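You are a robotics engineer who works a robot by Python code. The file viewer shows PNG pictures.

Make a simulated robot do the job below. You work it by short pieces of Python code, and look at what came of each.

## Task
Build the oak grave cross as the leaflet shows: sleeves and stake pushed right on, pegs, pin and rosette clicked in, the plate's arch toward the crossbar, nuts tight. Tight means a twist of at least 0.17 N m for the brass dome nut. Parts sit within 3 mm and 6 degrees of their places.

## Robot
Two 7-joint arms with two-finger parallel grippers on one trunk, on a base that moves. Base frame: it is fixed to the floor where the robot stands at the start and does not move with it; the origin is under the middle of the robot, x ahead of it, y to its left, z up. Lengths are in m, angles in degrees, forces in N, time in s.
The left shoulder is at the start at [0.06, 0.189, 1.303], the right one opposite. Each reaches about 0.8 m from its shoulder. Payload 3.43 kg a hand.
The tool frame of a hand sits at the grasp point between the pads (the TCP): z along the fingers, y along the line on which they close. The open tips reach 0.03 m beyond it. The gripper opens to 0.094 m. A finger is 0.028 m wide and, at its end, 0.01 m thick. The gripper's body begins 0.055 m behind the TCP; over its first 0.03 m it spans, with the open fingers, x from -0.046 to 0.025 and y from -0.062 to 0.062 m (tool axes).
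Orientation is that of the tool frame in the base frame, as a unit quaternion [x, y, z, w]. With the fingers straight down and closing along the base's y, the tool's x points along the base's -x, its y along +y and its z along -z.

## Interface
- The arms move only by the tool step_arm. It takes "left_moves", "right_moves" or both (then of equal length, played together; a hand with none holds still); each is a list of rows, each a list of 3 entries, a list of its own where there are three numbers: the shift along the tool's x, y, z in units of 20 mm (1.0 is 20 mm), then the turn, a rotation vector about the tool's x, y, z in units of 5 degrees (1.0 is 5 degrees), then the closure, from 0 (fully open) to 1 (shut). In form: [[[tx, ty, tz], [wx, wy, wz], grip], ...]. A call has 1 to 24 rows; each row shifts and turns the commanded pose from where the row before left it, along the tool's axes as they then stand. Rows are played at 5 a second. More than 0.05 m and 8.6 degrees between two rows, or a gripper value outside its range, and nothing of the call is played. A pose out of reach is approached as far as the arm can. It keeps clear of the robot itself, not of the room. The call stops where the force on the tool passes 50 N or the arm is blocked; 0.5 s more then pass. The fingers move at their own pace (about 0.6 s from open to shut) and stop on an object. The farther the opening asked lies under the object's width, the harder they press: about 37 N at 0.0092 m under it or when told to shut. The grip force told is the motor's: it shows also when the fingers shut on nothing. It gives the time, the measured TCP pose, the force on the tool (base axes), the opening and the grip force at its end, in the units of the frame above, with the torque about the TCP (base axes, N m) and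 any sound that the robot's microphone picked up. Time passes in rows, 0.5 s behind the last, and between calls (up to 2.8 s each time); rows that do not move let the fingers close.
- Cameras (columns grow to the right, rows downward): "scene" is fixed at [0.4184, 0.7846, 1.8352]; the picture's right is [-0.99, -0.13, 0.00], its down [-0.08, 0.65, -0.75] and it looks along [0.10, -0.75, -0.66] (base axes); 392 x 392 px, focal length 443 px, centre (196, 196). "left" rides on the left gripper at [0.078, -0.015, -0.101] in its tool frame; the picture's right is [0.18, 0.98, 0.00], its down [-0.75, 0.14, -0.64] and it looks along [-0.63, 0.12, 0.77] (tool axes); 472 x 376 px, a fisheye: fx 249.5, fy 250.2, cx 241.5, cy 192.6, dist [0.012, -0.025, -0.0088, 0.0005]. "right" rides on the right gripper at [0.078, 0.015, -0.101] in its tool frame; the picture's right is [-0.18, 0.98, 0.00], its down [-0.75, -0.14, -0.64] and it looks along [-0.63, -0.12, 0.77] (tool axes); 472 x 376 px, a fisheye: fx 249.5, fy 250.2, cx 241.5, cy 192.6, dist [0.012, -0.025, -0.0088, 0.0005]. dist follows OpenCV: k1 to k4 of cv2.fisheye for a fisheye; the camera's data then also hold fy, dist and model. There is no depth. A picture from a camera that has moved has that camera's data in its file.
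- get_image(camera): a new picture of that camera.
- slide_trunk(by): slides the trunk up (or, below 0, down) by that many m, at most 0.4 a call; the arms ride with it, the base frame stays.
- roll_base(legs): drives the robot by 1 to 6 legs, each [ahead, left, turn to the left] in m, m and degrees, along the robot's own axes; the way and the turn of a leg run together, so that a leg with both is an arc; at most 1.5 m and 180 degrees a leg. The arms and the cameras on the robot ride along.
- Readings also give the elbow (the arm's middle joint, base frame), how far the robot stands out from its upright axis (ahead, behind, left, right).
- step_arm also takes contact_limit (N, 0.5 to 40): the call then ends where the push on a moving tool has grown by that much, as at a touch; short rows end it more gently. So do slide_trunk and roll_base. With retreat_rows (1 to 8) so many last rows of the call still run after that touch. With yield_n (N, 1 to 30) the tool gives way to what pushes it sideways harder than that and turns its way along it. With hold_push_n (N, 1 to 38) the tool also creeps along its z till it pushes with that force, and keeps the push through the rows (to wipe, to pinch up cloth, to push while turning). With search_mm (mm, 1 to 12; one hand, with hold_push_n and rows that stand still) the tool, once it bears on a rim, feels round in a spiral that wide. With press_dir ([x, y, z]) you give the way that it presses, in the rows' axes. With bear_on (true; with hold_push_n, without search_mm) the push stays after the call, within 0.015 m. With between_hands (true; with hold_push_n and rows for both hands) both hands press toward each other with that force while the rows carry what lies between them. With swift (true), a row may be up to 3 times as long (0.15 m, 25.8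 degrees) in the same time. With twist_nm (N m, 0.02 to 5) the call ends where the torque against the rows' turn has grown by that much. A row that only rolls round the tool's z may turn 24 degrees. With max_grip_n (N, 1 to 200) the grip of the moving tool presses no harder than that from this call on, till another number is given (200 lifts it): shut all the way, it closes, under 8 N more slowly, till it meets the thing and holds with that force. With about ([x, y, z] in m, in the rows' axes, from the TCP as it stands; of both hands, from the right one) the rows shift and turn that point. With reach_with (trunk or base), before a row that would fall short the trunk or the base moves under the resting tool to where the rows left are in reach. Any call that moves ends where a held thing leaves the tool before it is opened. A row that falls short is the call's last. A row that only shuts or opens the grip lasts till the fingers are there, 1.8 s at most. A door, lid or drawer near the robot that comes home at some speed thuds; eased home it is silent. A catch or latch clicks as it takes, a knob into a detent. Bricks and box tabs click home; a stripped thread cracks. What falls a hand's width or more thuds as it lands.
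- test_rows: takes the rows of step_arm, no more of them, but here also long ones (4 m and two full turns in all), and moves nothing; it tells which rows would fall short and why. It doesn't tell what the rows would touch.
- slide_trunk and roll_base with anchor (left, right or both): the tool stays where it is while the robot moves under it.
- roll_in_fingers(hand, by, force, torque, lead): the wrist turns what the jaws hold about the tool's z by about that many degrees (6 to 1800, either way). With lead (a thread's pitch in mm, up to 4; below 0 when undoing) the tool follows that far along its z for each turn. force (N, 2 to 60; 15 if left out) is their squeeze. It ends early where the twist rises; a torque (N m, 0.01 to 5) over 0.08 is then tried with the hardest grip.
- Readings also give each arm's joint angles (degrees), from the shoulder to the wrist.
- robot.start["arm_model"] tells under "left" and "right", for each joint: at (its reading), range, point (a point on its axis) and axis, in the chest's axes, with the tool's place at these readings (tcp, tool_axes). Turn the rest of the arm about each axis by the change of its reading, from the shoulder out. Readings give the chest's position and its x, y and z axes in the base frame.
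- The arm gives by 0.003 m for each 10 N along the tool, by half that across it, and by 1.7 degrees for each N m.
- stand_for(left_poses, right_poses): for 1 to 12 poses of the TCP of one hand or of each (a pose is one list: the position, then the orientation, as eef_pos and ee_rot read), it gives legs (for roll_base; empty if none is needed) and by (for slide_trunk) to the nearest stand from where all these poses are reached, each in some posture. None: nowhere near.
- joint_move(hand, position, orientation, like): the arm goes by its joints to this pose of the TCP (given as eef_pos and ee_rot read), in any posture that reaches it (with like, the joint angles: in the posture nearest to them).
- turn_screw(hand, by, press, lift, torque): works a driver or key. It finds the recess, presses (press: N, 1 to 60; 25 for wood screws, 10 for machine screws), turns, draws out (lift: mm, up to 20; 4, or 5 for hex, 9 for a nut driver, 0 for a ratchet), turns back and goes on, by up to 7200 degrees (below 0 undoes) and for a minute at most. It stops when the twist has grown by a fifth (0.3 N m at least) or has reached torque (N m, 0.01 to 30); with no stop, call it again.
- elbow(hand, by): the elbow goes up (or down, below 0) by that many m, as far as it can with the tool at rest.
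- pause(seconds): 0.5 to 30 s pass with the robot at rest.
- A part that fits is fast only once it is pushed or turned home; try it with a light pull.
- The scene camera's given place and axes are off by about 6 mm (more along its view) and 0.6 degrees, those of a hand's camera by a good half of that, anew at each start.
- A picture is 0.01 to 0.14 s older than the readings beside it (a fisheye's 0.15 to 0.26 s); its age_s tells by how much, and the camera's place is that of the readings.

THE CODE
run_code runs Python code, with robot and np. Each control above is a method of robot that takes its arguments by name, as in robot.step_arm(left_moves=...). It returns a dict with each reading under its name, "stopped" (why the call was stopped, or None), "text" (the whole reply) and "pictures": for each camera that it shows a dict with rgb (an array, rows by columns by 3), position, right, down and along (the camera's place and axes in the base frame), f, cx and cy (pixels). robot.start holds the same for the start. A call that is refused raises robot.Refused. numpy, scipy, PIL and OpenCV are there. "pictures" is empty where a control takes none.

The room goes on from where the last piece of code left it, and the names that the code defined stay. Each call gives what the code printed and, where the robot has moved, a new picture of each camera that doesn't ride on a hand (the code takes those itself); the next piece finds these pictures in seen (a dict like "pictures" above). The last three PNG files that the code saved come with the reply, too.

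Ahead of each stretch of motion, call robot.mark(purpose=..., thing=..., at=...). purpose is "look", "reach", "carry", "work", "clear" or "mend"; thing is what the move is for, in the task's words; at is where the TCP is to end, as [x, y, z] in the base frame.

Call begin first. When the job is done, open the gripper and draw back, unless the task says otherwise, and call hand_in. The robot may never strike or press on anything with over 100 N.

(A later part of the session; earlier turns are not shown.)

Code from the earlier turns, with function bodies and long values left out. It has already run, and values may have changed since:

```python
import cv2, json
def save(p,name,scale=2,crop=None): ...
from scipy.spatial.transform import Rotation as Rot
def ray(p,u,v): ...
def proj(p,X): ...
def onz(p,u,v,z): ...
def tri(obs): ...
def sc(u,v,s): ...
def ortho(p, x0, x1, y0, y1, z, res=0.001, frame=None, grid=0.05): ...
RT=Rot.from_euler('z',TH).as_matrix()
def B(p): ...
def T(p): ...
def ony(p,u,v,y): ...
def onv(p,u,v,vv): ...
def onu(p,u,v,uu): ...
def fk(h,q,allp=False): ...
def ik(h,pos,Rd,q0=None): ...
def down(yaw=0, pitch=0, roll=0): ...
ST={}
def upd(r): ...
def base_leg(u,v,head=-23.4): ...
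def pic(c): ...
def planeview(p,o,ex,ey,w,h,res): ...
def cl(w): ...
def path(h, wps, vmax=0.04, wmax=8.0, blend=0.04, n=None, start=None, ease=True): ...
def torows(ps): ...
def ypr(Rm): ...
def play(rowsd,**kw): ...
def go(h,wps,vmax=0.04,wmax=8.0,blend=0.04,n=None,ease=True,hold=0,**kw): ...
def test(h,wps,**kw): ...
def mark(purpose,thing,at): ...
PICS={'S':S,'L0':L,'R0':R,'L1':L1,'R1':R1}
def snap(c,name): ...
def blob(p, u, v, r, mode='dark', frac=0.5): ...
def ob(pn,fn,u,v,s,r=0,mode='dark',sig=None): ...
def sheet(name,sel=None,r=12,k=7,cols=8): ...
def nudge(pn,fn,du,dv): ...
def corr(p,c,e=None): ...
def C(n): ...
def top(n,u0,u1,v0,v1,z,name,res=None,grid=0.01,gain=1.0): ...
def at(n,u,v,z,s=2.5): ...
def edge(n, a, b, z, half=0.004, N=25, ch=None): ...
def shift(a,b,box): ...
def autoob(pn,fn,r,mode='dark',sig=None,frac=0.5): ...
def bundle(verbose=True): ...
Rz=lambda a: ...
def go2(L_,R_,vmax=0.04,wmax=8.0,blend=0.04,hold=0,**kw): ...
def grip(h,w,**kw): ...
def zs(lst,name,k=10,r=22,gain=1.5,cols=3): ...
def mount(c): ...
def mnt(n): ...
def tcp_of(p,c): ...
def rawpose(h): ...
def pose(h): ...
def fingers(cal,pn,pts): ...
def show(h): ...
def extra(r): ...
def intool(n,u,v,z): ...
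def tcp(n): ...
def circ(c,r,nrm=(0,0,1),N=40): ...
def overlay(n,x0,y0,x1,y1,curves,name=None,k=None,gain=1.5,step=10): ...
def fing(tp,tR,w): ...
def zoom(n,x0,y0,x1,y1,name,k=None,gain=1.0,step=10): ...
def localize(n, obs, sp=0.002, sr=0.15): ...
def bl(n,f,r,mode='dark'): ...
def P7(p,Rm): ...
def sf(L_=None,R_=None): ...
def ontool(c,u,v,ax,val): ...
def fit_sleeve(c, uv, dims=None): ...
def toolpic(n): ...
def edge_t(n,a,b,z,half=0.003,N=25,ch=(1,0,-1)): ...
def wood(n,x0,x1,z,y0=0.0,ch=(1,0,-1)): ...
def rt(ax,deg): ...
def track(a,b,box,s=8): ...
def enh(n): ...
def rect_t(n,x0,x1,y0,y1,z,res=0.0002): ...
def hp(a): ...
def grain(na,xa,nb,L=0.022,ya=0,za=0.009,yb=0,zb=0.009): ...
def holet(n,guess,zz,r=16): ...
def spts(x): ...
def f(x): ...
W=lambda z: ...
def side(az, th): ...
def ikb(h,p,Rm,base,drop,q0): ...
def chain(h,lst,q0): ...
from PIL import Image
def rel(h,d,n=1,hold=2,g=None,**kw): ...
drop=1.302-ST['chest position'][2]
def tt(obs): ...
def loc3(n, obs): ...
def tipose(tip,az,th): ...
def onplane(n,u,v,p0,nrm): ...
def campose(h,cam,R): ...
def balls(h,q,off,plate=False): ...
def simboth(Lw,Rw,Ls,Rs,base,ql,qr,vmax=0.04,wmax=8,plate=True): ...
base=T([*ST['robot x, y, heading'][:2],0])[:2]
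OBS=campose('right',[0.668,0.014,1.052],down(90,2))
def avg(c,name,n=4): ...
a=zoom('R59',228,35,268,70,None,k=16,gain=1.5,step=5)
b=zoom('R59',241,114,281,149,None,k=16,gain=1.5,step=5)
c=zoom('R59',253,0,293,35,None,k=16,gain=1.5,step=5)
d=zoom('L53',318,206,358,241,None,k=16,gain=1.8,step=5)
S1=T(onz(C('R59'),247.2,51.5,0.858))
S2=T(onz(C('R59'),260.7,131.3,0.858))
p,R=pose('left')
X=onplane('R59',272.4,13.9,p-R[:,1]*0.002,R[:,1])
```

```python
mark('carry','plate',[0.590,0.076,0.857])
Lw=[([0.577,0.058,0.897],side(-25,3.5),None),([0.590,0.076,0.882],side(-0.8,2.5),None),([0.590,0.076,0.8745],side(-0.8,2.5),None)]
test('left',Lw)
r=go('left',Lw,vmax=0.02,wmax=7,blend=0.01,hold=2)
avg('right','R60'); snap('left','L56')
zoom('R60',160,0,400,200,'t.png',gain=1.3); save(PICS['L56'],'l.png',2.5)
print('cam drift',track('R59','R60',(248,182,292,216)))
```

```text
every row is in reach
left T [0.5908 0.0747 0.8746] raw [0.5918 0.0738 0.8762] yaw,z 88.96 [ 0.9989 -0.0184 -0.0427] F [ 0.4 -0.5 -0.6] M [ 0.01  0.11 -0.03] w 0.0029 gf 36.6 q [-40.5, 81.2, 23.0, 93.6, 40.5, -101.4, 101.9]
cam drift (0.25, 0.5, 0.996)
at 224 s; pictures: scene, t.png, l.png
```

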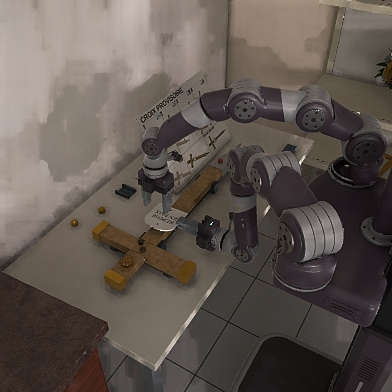

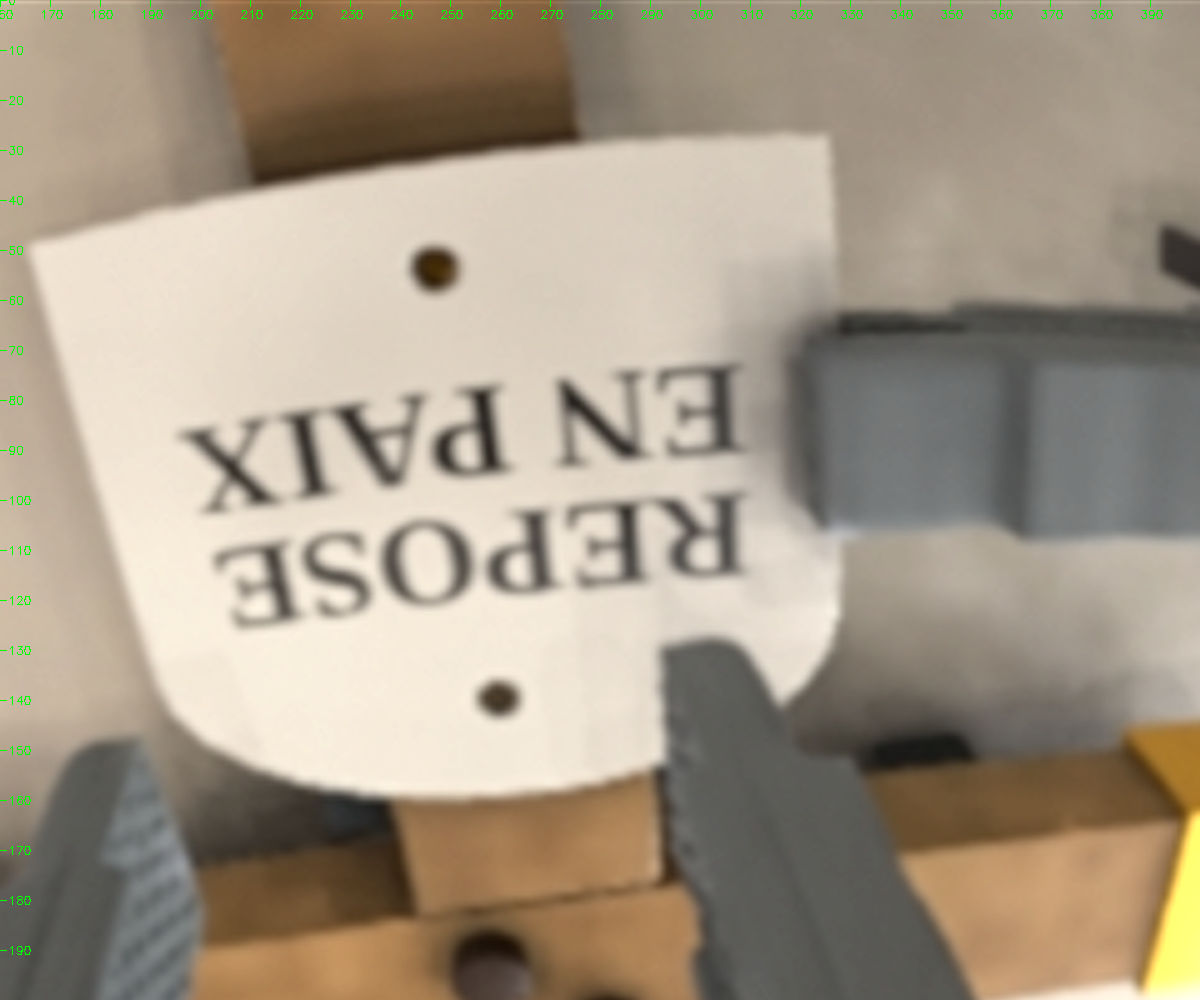

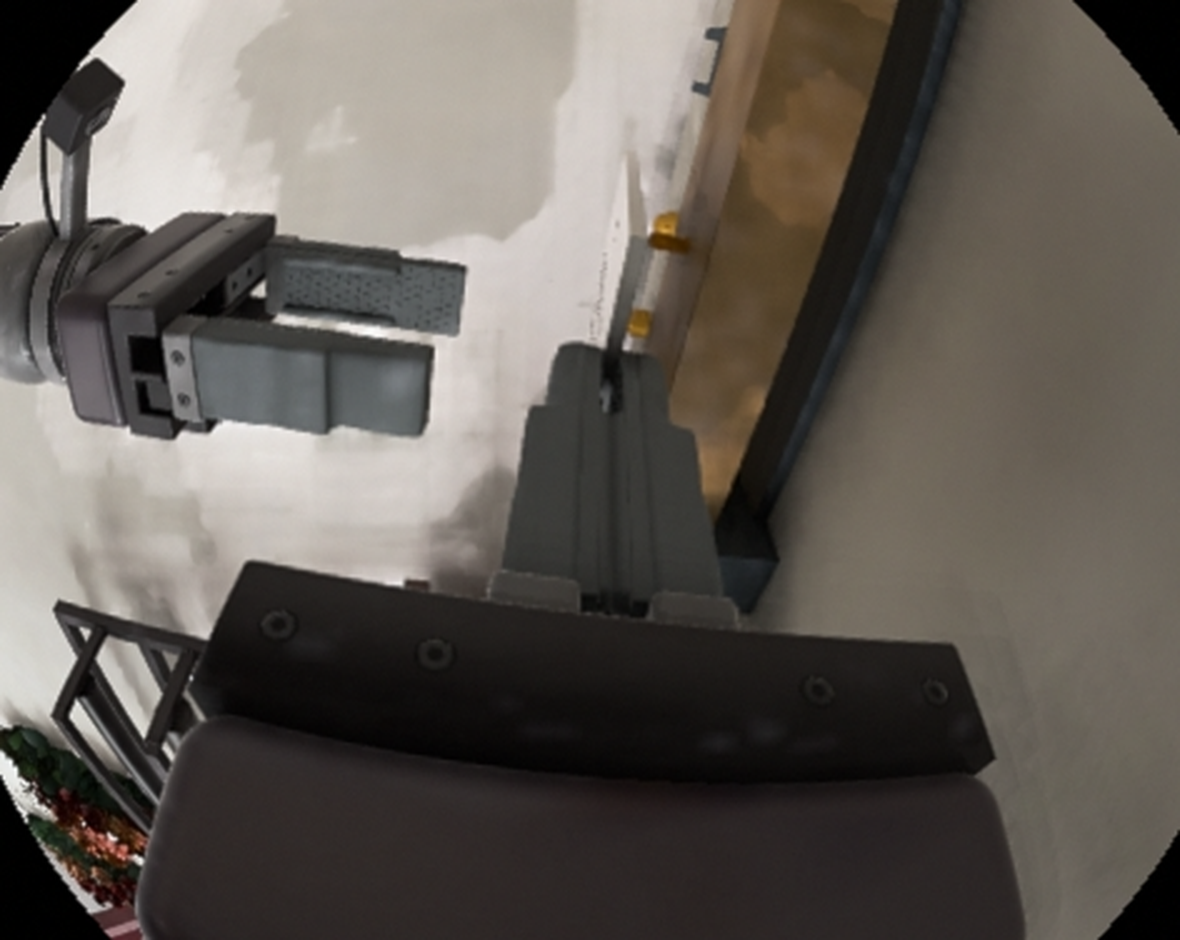

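```python
def holes(n,g1,g2,ref='R59'):
    d=np.array(track(ref,n,(248,184,292,216))[:2])
    h1=np.array(blob(PICS[n],*g1,10,'grey'))-d; h2=np.array(blob(PICS[n],*g2,9,'grey'))-d
    best=None
    for z in np.arange(0.85,0.885,0.0005):
        A=T(onz(C(ref),*h1,z)); Bq=T(onz(C(ref),*h2,z)); e=abs(np.linalg.norm(A-Bq)-np.linalg.norm(S2-S1))
        if best is None or e<best[0]: best=(e,z,A,Bq)
    print('drift',d,'px',np.round(h1,2),np.round(h2,2),'z by spacing',round(best[1],4))
    return h1,h2
h1,h2=holes('R60',(246.7,53.7),(259.5,139.6))
p,R=pose('left'); zc=(p+R@[0,0,0.079])[2]; print('plate mid z',zc)
for z in (zc-0.001,zc,zc+0.001):
    A=T(onz(C('R59'),*h1,z)); Bq=T(onz(C('R59'),*h2,z)); print(round(z,4),np.round((A-S1)[:2]*1000,2),np.round((Bq-S2)[:2]*1000,2))
a=zoom('R60',228,35,268,70,None,k=16,gain=1.5,step=5); b=zoom('R60',241,120,281,155,None,k=16,gain=1.3,step=5)
Image.fromarray(np.concatenate([a,b],1)).save('t.png')
avg('left','L56'); zoom('L56',225,55,305,150,'l.png',gain=1.4,step=5)
```

```text
drift [0.25 0.5 ] px [246.67  53.24] [259.48 139.2 ] z by spacing 0.874
plate mid z 0.8712054760636743
0.8702 [ 0.54 -0.98] [1.95 0.48]
0.8712 [ 0.53 -1.16] [ 1.93 -0.1 ]
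0.8722 [ 0.52 -1.35] [ 1.91 -0.69]
at 224 s; pictures: t.png, l.png
```

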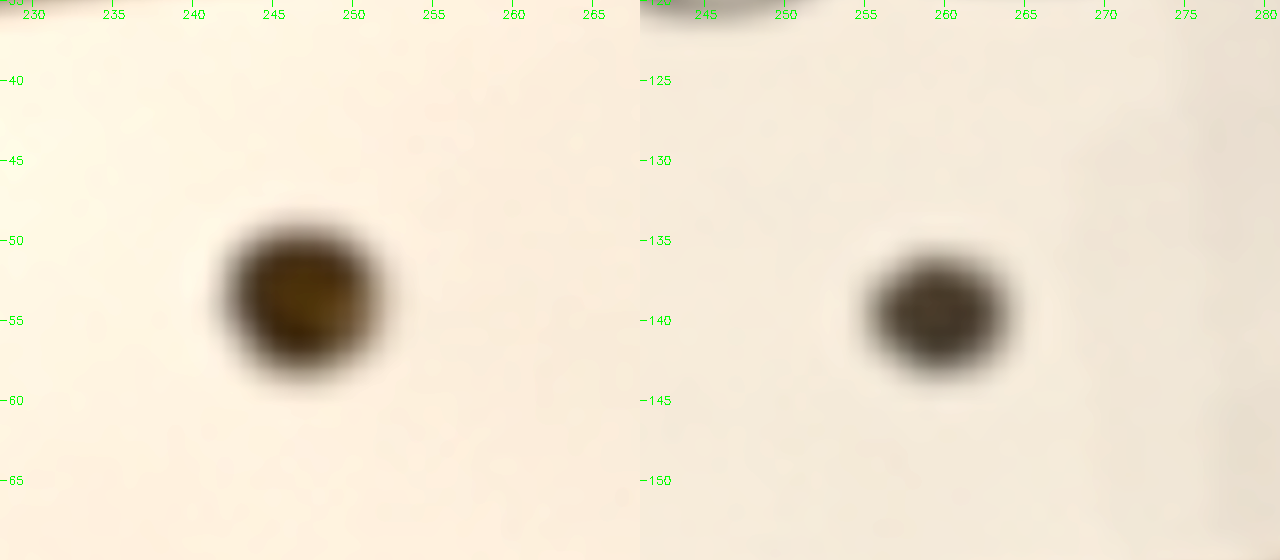

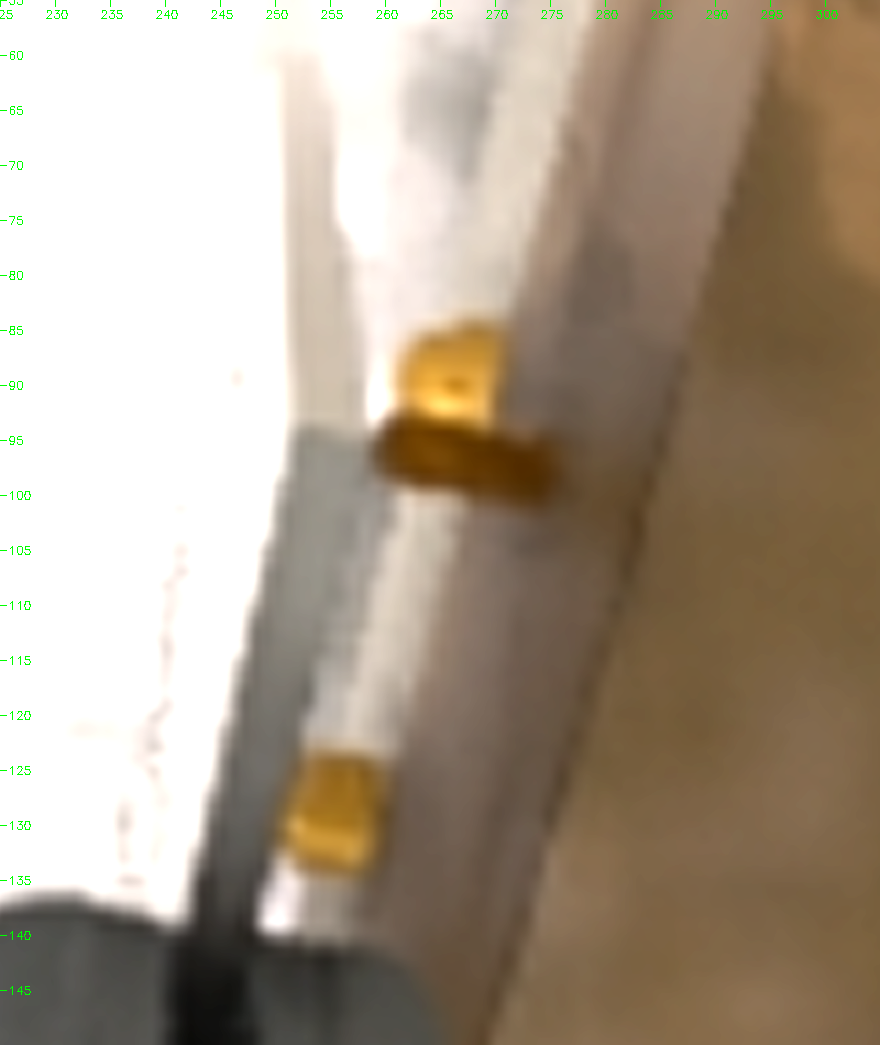

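```python
def nudge(h,d,yaw=0,about=(0,0,0),n=1,hold=2,**kw):
    p,R=pose(h); c=p+R@np.array(about,float); Q=Rot.from_euler('z',yaw,degrees=True).as_matrix()
    p1=c+Q@(p-c)+np.array(d,float)
    rows=torows(path(h,[(p1,Q@R,None)],n=n,start=(p,R),ease=False)); rows+=[[[0,0,0],[0,0,0],rows[-1][2]] for _ in range(hold)]
    r=play({h:rows},**kw); print('   mean F',np.round(T(ST[h+'_mean force']),2)); return r
MID=(-0.007,0,0.0792)
r=nudge('left',[-0.0012,0.0012,-0.0035],1.15,MID,n=2)
avg('right','R61')
def report(n,g1,g2):
    h1,h2=holes(n,g1,g2); p,R=pose('left'); zc=(p+R@[0,0,0.079])[2]; print('plate mid z',round(zc,4))
    for z in (zc,zc+0.001,zc+0.002):
        A=T(onz(C('R59'),*h1,z)); Bq=T(onz(C('R59'),*h2,z)); print(round(z,4),np.round((A-S1)[:2]*1000,2),np.round((Bq-S2)[:2]*1000,2))
report('R61',(247.5,54),(261.5,138))
a=zoom('R61',228,35,268,70,None,k=16,gain=1.5,step=5); b=zoom('R61',241,120,281,155,None,k=16,gain=1.3,step=5)
Image.fromarray(np.concatenate([a,b],1)).save('t.png')
```

```text
left T [0.5897 0.0743 0.8725] raw [0.5913 0.0744 0.873 ] yaw,z 90.13 [ 0.999   0.0021 -0.0444] F [-0.3  0.5 -1.1] M [0.   0.07 0.03] w 0.0029 gf 36.9 q [-41.5, 81.8, 22.8, 92.7, 42.6, -100.4, 101.8]
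   mean F [ 0.12 -0.21 -0.94]
drift [0.  0.5] px [247.31  54.33] [261.72 138.27] z by spacing 0.8705
plate mid z 0.869
0.869 [0.25 0.12] [0.02 0.63]
0.87 [ 0.24 -0.07] [0.02 0.05]
0.871 [ 0.24 -0.26] [ 0.01 -0.54]
at 225 s; pictures: scene, t.png
```

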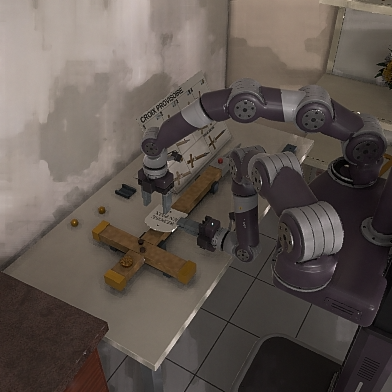

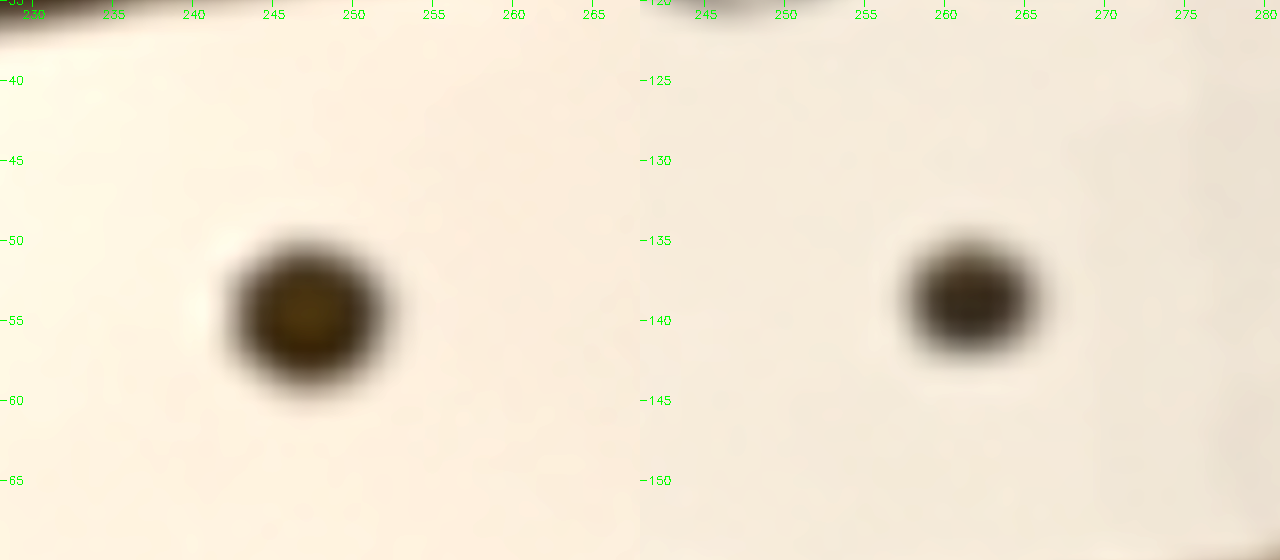

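```python
r=nudge('left',[-0.0001,0,-0.014],0,MID,n=7,contact_limit=2.5)
avg('right','R62'); snap('left','L57')
zoom('R62',160,0,400,200,'t.png',gain=1.2); zoom('L57',215,45,315,160,'l.png',gain=1.3,step=5)
```

```text
left T [0.59   0.0752 0.8574] raw [0.5904 0.0742 0.8588] yaw,z 90.06 [ 0.9992  0.0009 -0.0398] F [-0.  -0.7  0.3] M [ 0.08 -0.1  -0.01] w 0.0029 gf 37.0 q [-41.5, 84.7, 22.4, 89.7, 42.6, -100.3, 101.4]
   mean F [-0.37 -0.04  0.64]
at 227 s; pictures: scene, t.png, l.png
```

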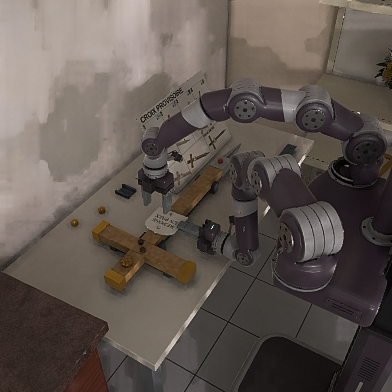

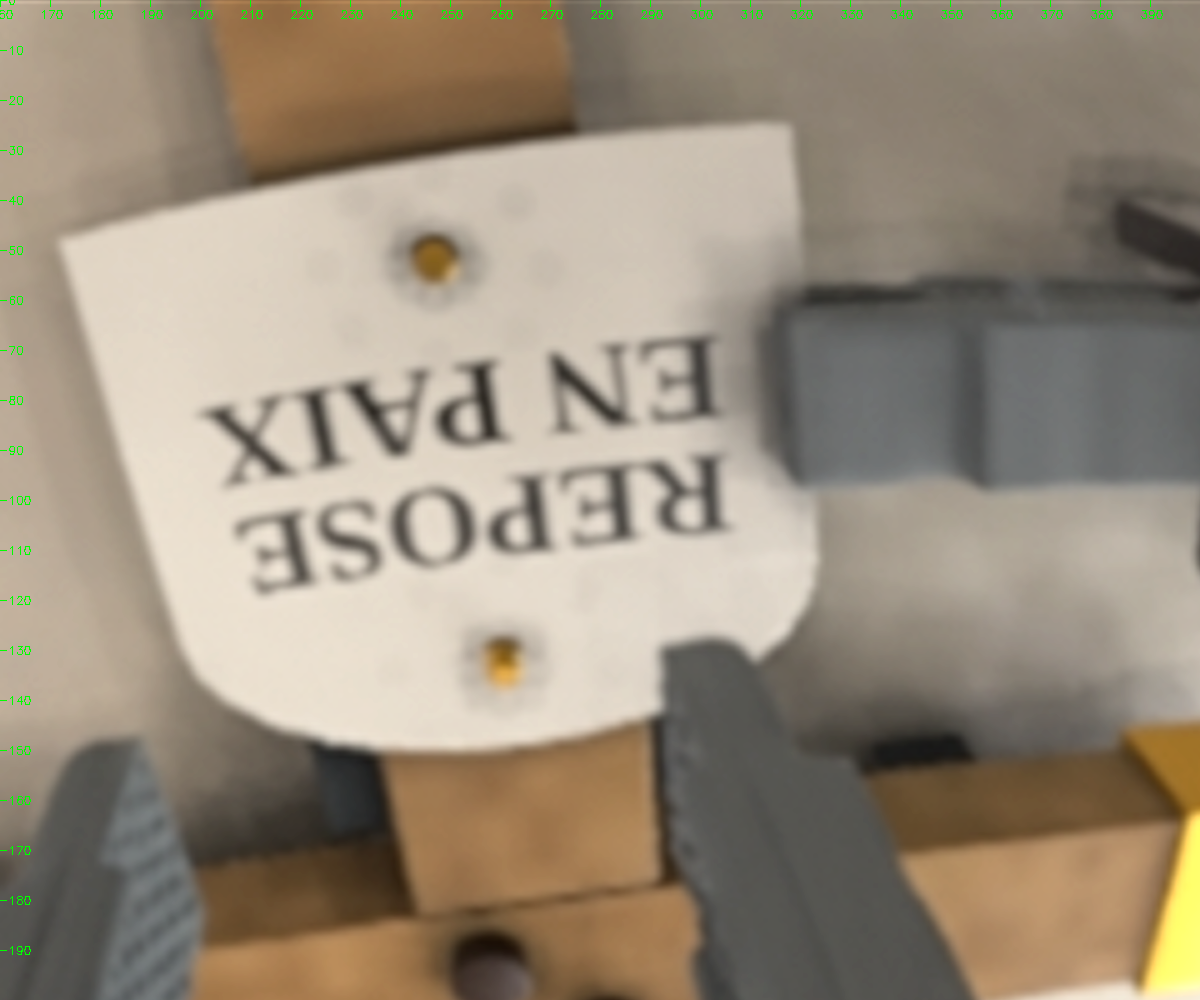

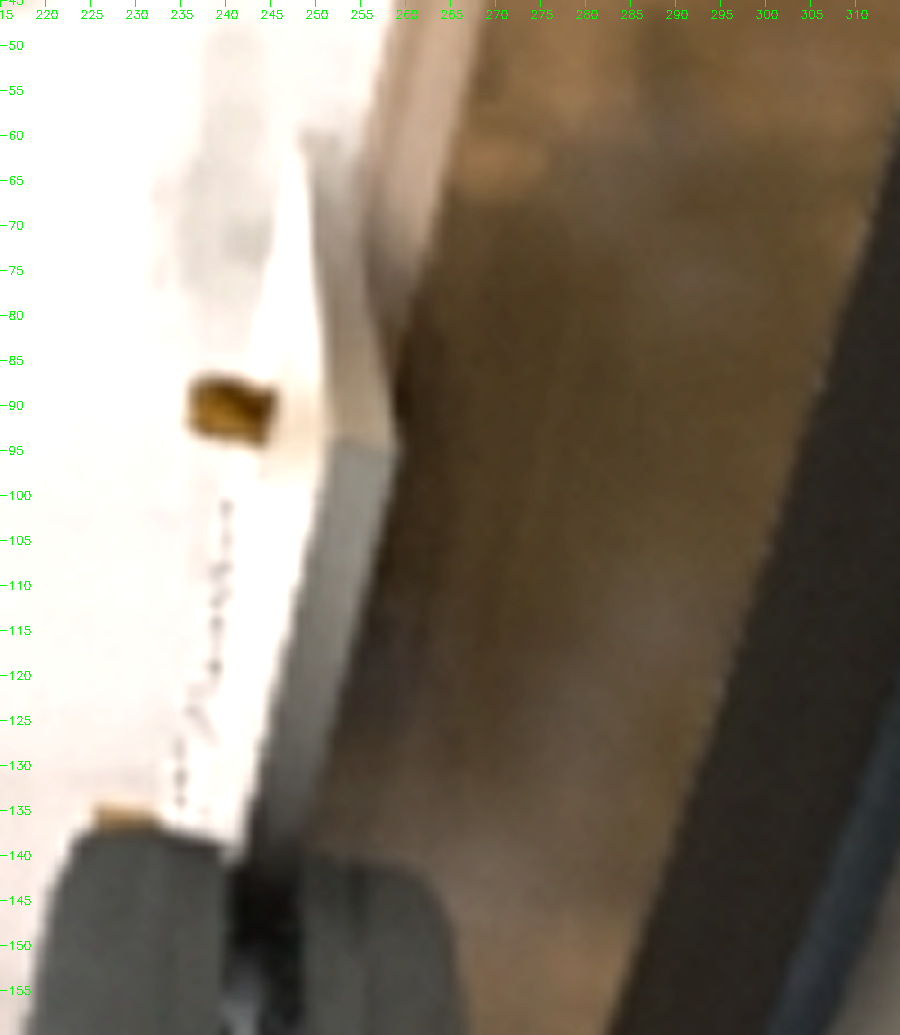

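```python
def samp(n,P):
    uv=proj(C(n),P.reshape(-1,3)@RT.T).reshape(*P.shape[:2],2).astype(np.float32)
    return cv2.remap(PICS[n]['rgb'],uv[...,0],uv[...,1],cv2.INTER_LINEAR)
def wallimg(n,u,v0,v1,z0,z1,res=0.001):
    V,Z=np.meshgrid(np.arange(v1,v0,-res),np.arange(z1,z0,-res)); return samp(n,np.stack([np.full_like(V,u),V,Z],-1))
ims=[wallimg(n,1.02,-0.15,0.45,0.76,1.1) for n in ['L47','L48','L49','L39','R58','R59']]
Image.fromarray(np.concatenate([np.concatenate(ims[:2],1),np.concatenate(ims[2:4],1),np.concatenate(ims[4:],1)],0)).save('t.png')
```

```text
at 227 s; pictures: t.png
```

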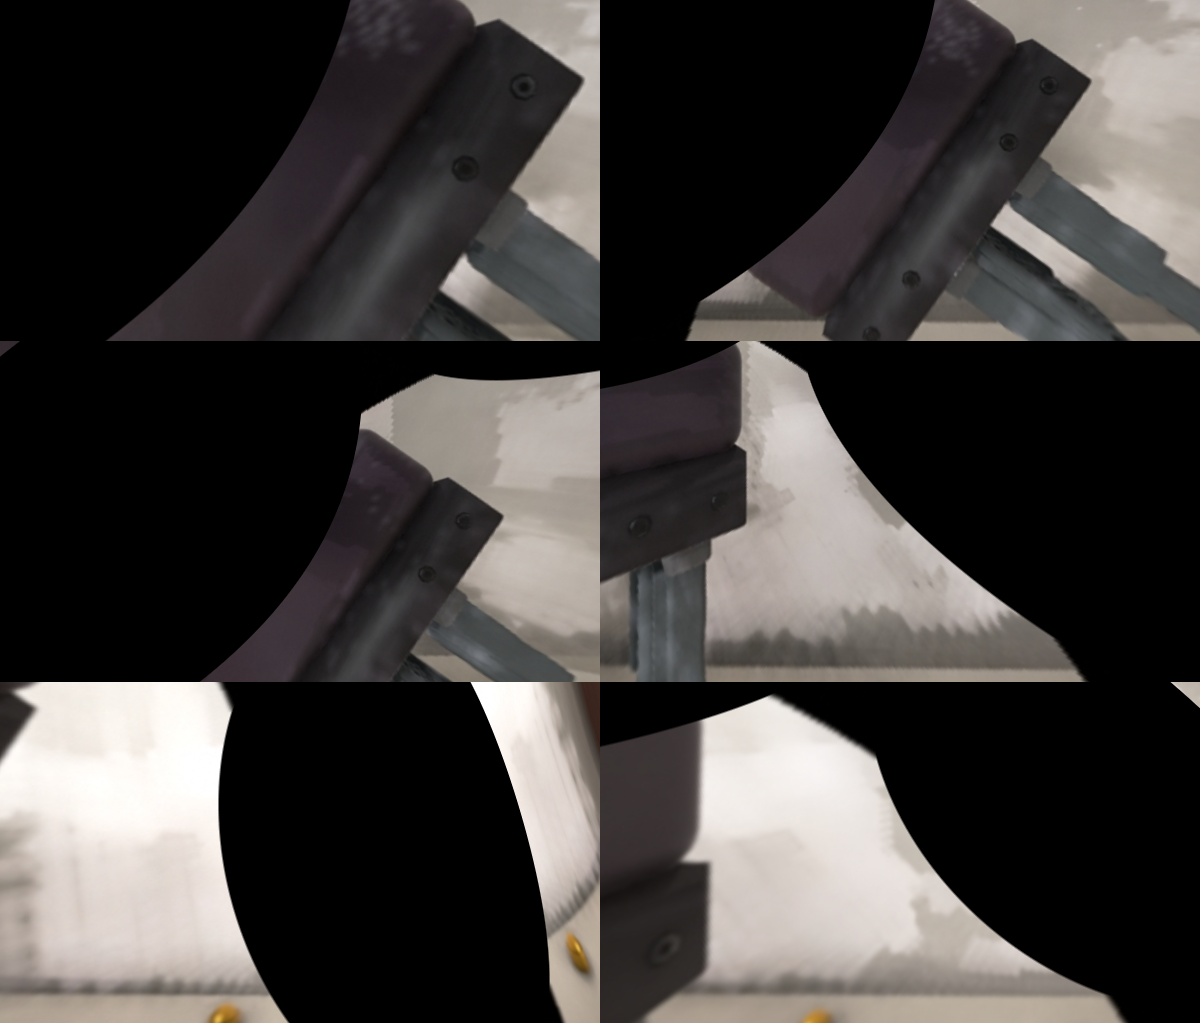

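```python
def sweep(a,b,v0,v1,z0,z1):
    out=[]
    for u in np.arange(0.97,1.16,0.004):
        A=wallimg(a,u,v0,v1,z0,z1,0.002).astype(np.float32).mean(-1); Bq=wallimg(b,u,v0,v1,z0,z1,0.002).astype(np.float32).mean(-1)
        f=lambda x:cv2.GaussianBlur(x,(0,0),1)-cv2.GaussianBlur(x,(0,0),8)
        A,Bq=f(A),f(Bq); out.append((float((A*Bq).sum()/np.sqrt((A*A).sum()*(Bq*Bq).sum())),round(u,3)))
    print(a,b,[(round(c,2),u) for c,u in sorted(out)[::-1][:3]])
sweep('L39','R59',0.05,0.25,0.84,0.93)
sweep('L39','R52',0.05,0.25,0.84,0.93)
sweep('L48','L49',-0.2,-0.06,0.92,1.05)
sweep('L48','L47',-0.25,-0.1,0.95,1.08)
sweep('L56','L48',-0.15,-0.05,0.92,1.08)
sweep('L56','R59',0.0,0.2,0.92,1.02)
ims=[wallimg(n,1.05,-0.3,0.4,0.72,1.15,0.0012) for n in ['L48','L49','L56','L39','R52','R59']]
Image.fromarray(np.concatenate([np.concatenate(ims[:2],1),np.concatenate(ims[2:4],1),np.concatenate(ims[4:],1)],0)).save('t.png')
```

```text
L39 R59 [(0.81, np.float64(1.042)), (0.8, np.float64(1.046)), (0.78, np.float64(1.038))]
L39 R52 [(0.21, np.float64(1.122)), (0.21, np.float64(1.126)), (0.21, np.float64(1.118))]
L48 L49 [(0.38, np.float64(1.038)), (0.35, np.float64(1.042)), (0.33, np.float64(1.034))]
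L48 L47 [(0.58, np.float64(0.986)), (0.55, np.float64(0.982)), (0.53, np.float64(0.978))]
code142:6: RuntimeWarning: invalid value encountered in scalar divide
  A,Bq=f(A),f(Bq); out.append((float((A*Bq).sum()/np.sqrt((A*A).sum()*(Bq*Bq).sum())),round(u,3)))
L56 L48 [(0.03, np.float64(1.138)), (0.03, np.float64(1.134)), (0.03, np.float64(1.142))]
L56 R59 [(0.66, np.float64(1.146)), (0.66, np.float64(1.15)), (0.61, np.float64(1.142))]
at 227 s; pictures: t.png
```

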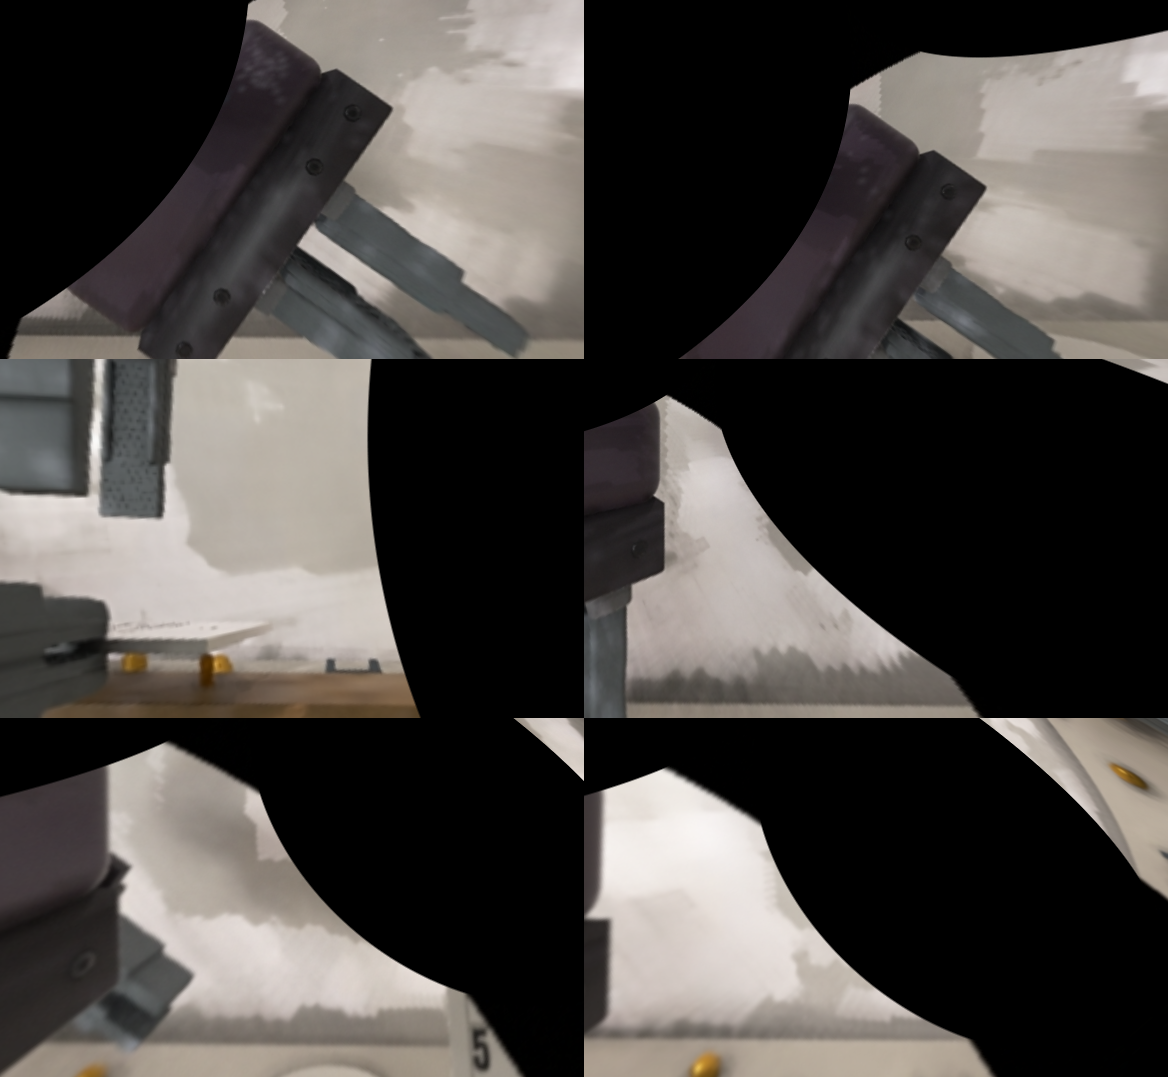

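```python
off=np.array([base[0],base[1],1.302-drop]); qr=np.array(ST['right_joint angles'])
qa,e,a,_=ikb('left',[0.56,0.09,0.915],side(-4,8),base,drop,ST['left_joint angles']); print(np.round(qa),e,a)
tgt=[0.635,0.285,0.965]
qb,e,a,_=ikb('left',tgt,down(15),base,drop,[4,35,20,100,0,25,15]); print(np.round(qb),e,a)
Bq=balls('right',qr,off)
for s in np.linspace(0,1,9):
    q=qa+(qb-qa)*s; A=balls('left',q,off); D=np.linalg.norm(A[:,None,:3]-Bq[None,:,:3],axis=2)-A[:,None,3]-Bq[None,:,3]
    p,Rm=fk('left',q); p=p+off
    print(round(s,2),'tip',np.round(p+Rm@[0,0,0.03],3),'cam',np.round(p+Rm@[0.078,-0.015,-0.101],3),'low %.3f'%(A[:,2]-A[:,3]).min(),'d %.3f'%D.min(),np.unravel_index(D.argmin(),D.shape))
for b in ((0.35,0.12),(0.355,0.13)):
    chain('right',[('nut2',[0.914,0.103,0.835],down(60),b,drop),('up',[0.90,0.10,0.92],down(60),b,drop),('stud1',[0.67,0.046,0.89],down(45),b,drop)],qr)
    chain('left',[('nut1',[0.952,0.197,0.835],down(0),b,drop),('up',[0.94,0.2,0.92],down(0),b,drop),('stud2',[0.67,0.116,0.89],down(0),b,drop)],qb)
sf([([0.952,0.197,0.835],down(0)),([0.67,0.116,0.888],down(-20))],[([0.914,0.103,0.835],down(60)),([0.67,0.046,0.888],down(45))])
```

```text
[ -41.   69.   27.  109.   37. -103.  105.] 0.00018341881342797314 5.511665416140773e-05
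[ 5. 43. 14. 88. -0. 35. 10.] 0.0001645965539695782 7.22650896550985e-05
0.0 tip [0.59  0.088 0.911] cam [0.457 0.019 0.944] low 0.860 d 0.000 (np.int64(11), np.int64(10))
0.12 tip [0.621 0.1   0.877] cam [0.499 0.021 0.927] low 0.852 d -0.004 (np.int64(11), np.int64(11))
0.25 tip [0.645 0.11  0.853] cam [0.532 0.028 0.916] low 0.838 d -0.001 (np.int64(11), np.int64(13))
0.38 tip [0.662 0.12  0.84 ] cam [0.555 0.041 0.916] low 0.827 d 0.016 (np.int64(11), np.int64(13))
0.5 tip [0.673 0.135 0.838] cam [0.57  0.062 0.925] low 0.826 d 0.004 (np.int64(27), np.int64(34))
0.62 tip [0.677 0.158 0.848] cam [0.577 0.094 0.945] low 0.837 d -0.001 (np.int64(24), np.int64(29))
0.75 tip [0.672 0.191 0.867] cam [0.578 0.138 0.976] low 0.857 d 0.007 (np.int64(27), np.int64(29))
0.88 tip [0.659 0.234 0.896] cam [0.574 0.191 1.016] low 0.886 d 0.031 (np.int64(27), np.int64(29))
1.0 tip [0.635 0.285 0.935] cam [0.564 0.25  1.066] low 0.925 d 0.074 (np.int64(27), np.int64(29))
nut2 [-19.  77.  12.  45.   0.  46. -41.] err 0.0 0.0 J3 [ 0.56 -0.02  1.23] elbow [0.71 0.03 1.2 ] wrist [0.91 0.1  1.04]
up [-19.  60.  15.  59.   0.  46. -41.] err 0.0 0.0 J3 [ 0.54 -0.02  1.28] elbow [0.69 0.03 1.29] wrist [0.9  0.1  1.13]
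stud1 [-23.  31.  37. 111.   3.   2. -25.] err 0.0 0.0 J3 [ 0.48 -0.03  1.34] elbow [0.63 0.03 1.36] wrist [0.67 0.05 1.1 ]
nut1 [-12.  88.  -2.  41.  -0.  52.  12.] err 0.0 0.0 J3 [0.56 0.28 1.2 ] elbow [0.72 0.25 1.18] wrist [0.95 0.2  1.04]
up [-12.  70.   1.  58.  -0.  51.  12.] err 0.0 0.0 J3 [0.56 0.28 1.25] elbow [0.71 0.25 1.27] wrist [0.94 0.2  1.13]
stud2 [-37.  39.  25. 109.  -0.   7.  37.] err 0.0 0.0 J3 [0.49 0.25 1.32] elbow [0.62 0.16 1.36] wrist [0.67 0.12 1.1 ]
nut2 [-18.  75.  14.  48.   0.  44. -42.] err 0.0 0.0 J3 [ 0.56 -0.01  1.24] elbow [0.71 0.04 1.21] wrist [0.91 0.1  1.04]
up [-18.  58.  17.  61.   0.  45. -42.] err 0.0 0.0 J3 [ 0.54 -0.02  1.28] elbow [0.7  0.03 1.29] wrist [0.9  0.1  1.13]
stud1 [-22.  29.  38. 112.   9.   1. -32.] err 0.0 0.0 J3 [ 0.49 -0.03  1.34] elbow [0.63 0.03 1.37] wrist [0.67 0.05 1.1 ]
nut1 [-13.  87.  -1.  43.  -0.  51.  13.] err 0.0 0.0 J3 [0.57 0.29 1.21] elbow [0.73 0.25 1.18] wrist [0.95 0.2  1.04]
up [-13.  70.   2.  59.  -0.  50.  13.] err 0.0 0.0 J3 [0.56 0.29 1.25] elbow [0.72 0.25 1.27] wrist [0.94 0.2  1.13]
stud2 [-39.  39.  25. 108.  -0.   8.  39.] err 0.0 0.0 J3 [0.49 0.26 1.32] elbow [0.62 0.16 1.36] wrist [0.67 0.12 1.1 ]
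legs: None
by: None
at 227 s; pictures: scene
```

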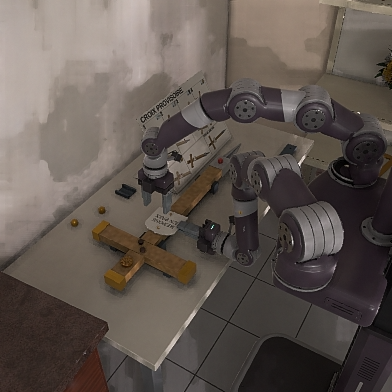

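```python
Ls=pose('left'); Rs=pose('right')
Lw=[([0.563,0.076,0.860],side(0,2.5),cl(0.018)),([0.562,0.115,0.915],side(-12,10),cl(0.03)),([0.575,0.22,0.965],side(-4,48),cl(0.045))]
ql,_=simboth(Lw,[(Rs[0],Rs[1],None)],Ls,Rs,base,ST['left_joint angles'],ST['right_joint angles'],plate=False)
for s in np.linspace(0,1,7):
    q=ql+(qb-ql)*s; A=balls('left',q,off); D=np.linalg.norm(A[:,None,:3]-Bq[None,:,:3],axis=2)-A[:,None,3]-Bq[None,:,3]
    p,Rm=fk('left',q); p=p+off
    print(round(s,2),'tip',np.round(p+Rm@[0,0,0.03],3),'cam',np.round(p+Rm@[0.078,-0.015,-0.101],3),'low %.3f'%(A[:,2]-A[:,3]).min(),'d %.3f'%D.min(),np.unravel_index(D.argmin(),D.shape))
test('left',Lw)
```

```text
[ -42.   84.   22.   90.   42. -100.  101.] [-24.  60.  12.  55.   2.  52. -68.] err 0.0 0.0 d 0.060 10 10
[ -44.   84.   24.   92.   45. -101.  103.] [-24.  60.  12.  55.   2.  52. -68.] err 0.0 0.0 d 0.056 10 9
[ -41.   78.   27.  100.   38. -105.  105.] [-24.  60.  12.  55.   2.  52. -68.] err 0.0 0.0 d 0.043 11 10
[ -30.   71.   29.  110.   21. -109.  100.] [-24.  60.  12.  55.   2.  52. -68.] err 0.0 0.0 d 0.032 11 13
[ -24.   64.   28.  118.   13. -104.   97.] [-24.  60.  12.  55.   2.  52. -68.] err 0.0 0.0 d 0.030 11 14
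[-19.  57.  26. 125.   8. -95.  95.] [-24.  60.  12.  55.   2.  52. -68.] err 0.0 0.0 d 0.042 11 14
[-14.  51.  23. 130.   5. -83.  93.] [-24.  60.  12.  55.   2.  52. -68.] err 0.0 0.0 d 0.071 11 14
[ -9.  46.  19. 134.   2. -69.  91.] [-24.  60.  12.  55.   2.  52. -68.] err 0.0 0.0 d 0.090 35 29
[ -5.  41.  15. 135.   1. -57.  90.] [-24.  60.  12.  55.   2.  52. -68.] err 0.0 0.0 d 0.087 36 29
[ -4.  40.  13. 135.  -0. -50.  90.] [-24.  60.  12.  55.   2.  52. -68.] err 0.0 0.0 d 0.082 36 29
0.0 tip [0.595 0.219 0.943] cam [0.513 0.146 1.05 ] low 0.930 d 0.078 (np.int64(36), np.int64(29))
0.17 tip [0.609 0.228 0.924] cam [0.528 0.153 1.029] low 0.912 d 0.065 (np.int64(36), np.int64(29))
0.33 tip [0.62  0.239 0.912] cam [0.539 0.164 1.017] low 0.900 d 0.061 (np.int64(36), np.int64(29))
0.5 tip [0.629 0.25  0.907] cam [0.546 0.18  1.015] low 0.896 d 0.058 (np.int64(27), np.int64(29))
0.67 tip [0.634 0.262 0.909] cam [0.552 0.2   1.023] low 0.899 d 0.060 (np.int64(27), np.int64(29))
0.83 tip [0.636 0.273 0.919] cam [0.558 0.224 1.041] low 0.909 d 0.065 (np.int64(27), np.int64(29))
1.0 tip [0.635 0.285 0.935] cam [0.564 0.25  1.066] low 0.925 d 0.074 (np.int64(27), np.int64(29))
every row is in reach
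at 227 s; pictures: scene
```

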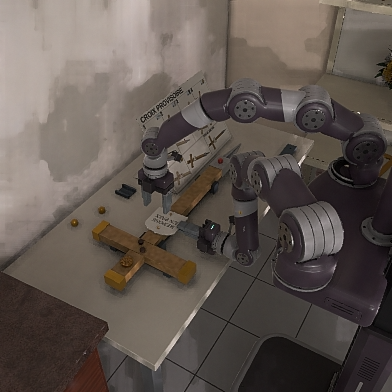

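```python
mark('clear','plate',[0.575,0.22,0.972])
r=grip('left',0.016)
Lw=[([0.562,0.075,0.860],side(0,2.5),cl(0.018)),([0.562,0.112,0.915],side(-12,10),cl(0.03)),([0.578,0.225,0.972],side(-4,50),cl(0.045))]
r=go('left',Lw,vmax=0.03,blend=0.012)
avg('right','R63')
print('plate',track('R62','R63',(215,70,300,120)),'ref',track('R62','R63',(248,184,292,216)))
if not r['stopped']:
    tgt=[0.635,0.29,0.972]; mark('reach','brass dome nut',tgt)
    P=P7(tgt,down(10))
    r=upd(robot.joint_move(hand='left',position=P[:3],orientation=P[3:],like=[float(x) for x in qb])); extra(r); show('left')
avg('left','L58')
save(PICS['R63'],'t.png',3); save(PICS['L58'],'l.png',2.5)
```

```text
left T [0.5894 0.0743 0.8574] raw [0.5914 0.0731 0.8573] yaw,z 90.08 [ 0.9992  0.0014 -0.0407] F [-0.4  0.9 -0.1] M [ 0.01  0.01 -0.04] w 0.0161 gf 0.0 q [-41.6, 84.9, 22.4, 89.4, 42.7, -100.1, 101.3]
left T [0.5773 0.2259 0.9729] raw [0.5775 0.2243 0.9742] yaw,z 85.95 [ 0.6388 -0.0468 -0.7679] F [-1.3  0.4  0.1] M [-0.   -0.02 -0.02] w 0.0451 gf 0.1 q [-1.9, 39.2, 9.9, 136.5, -1.8, -45.5, 89.8]
plate (0.0, -2.0, 0.976) ref (0.0, -1.0, 0.997)
left T [0.6345 0.2905 0.9726] raw [0.635  0.291  0.9722] yaw,z 9.99 [ 0.0001 -0.0031 -1.    ] F [ 0.1  0.  -0.6] M [0. 0. 0.] w 0.0451 gf 0.1 q [6.4, 51.2, -5.4, 100.4, 0.4, 33.8, 3.4]
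at 232 s; pictures: scene, t.png, l.png
```

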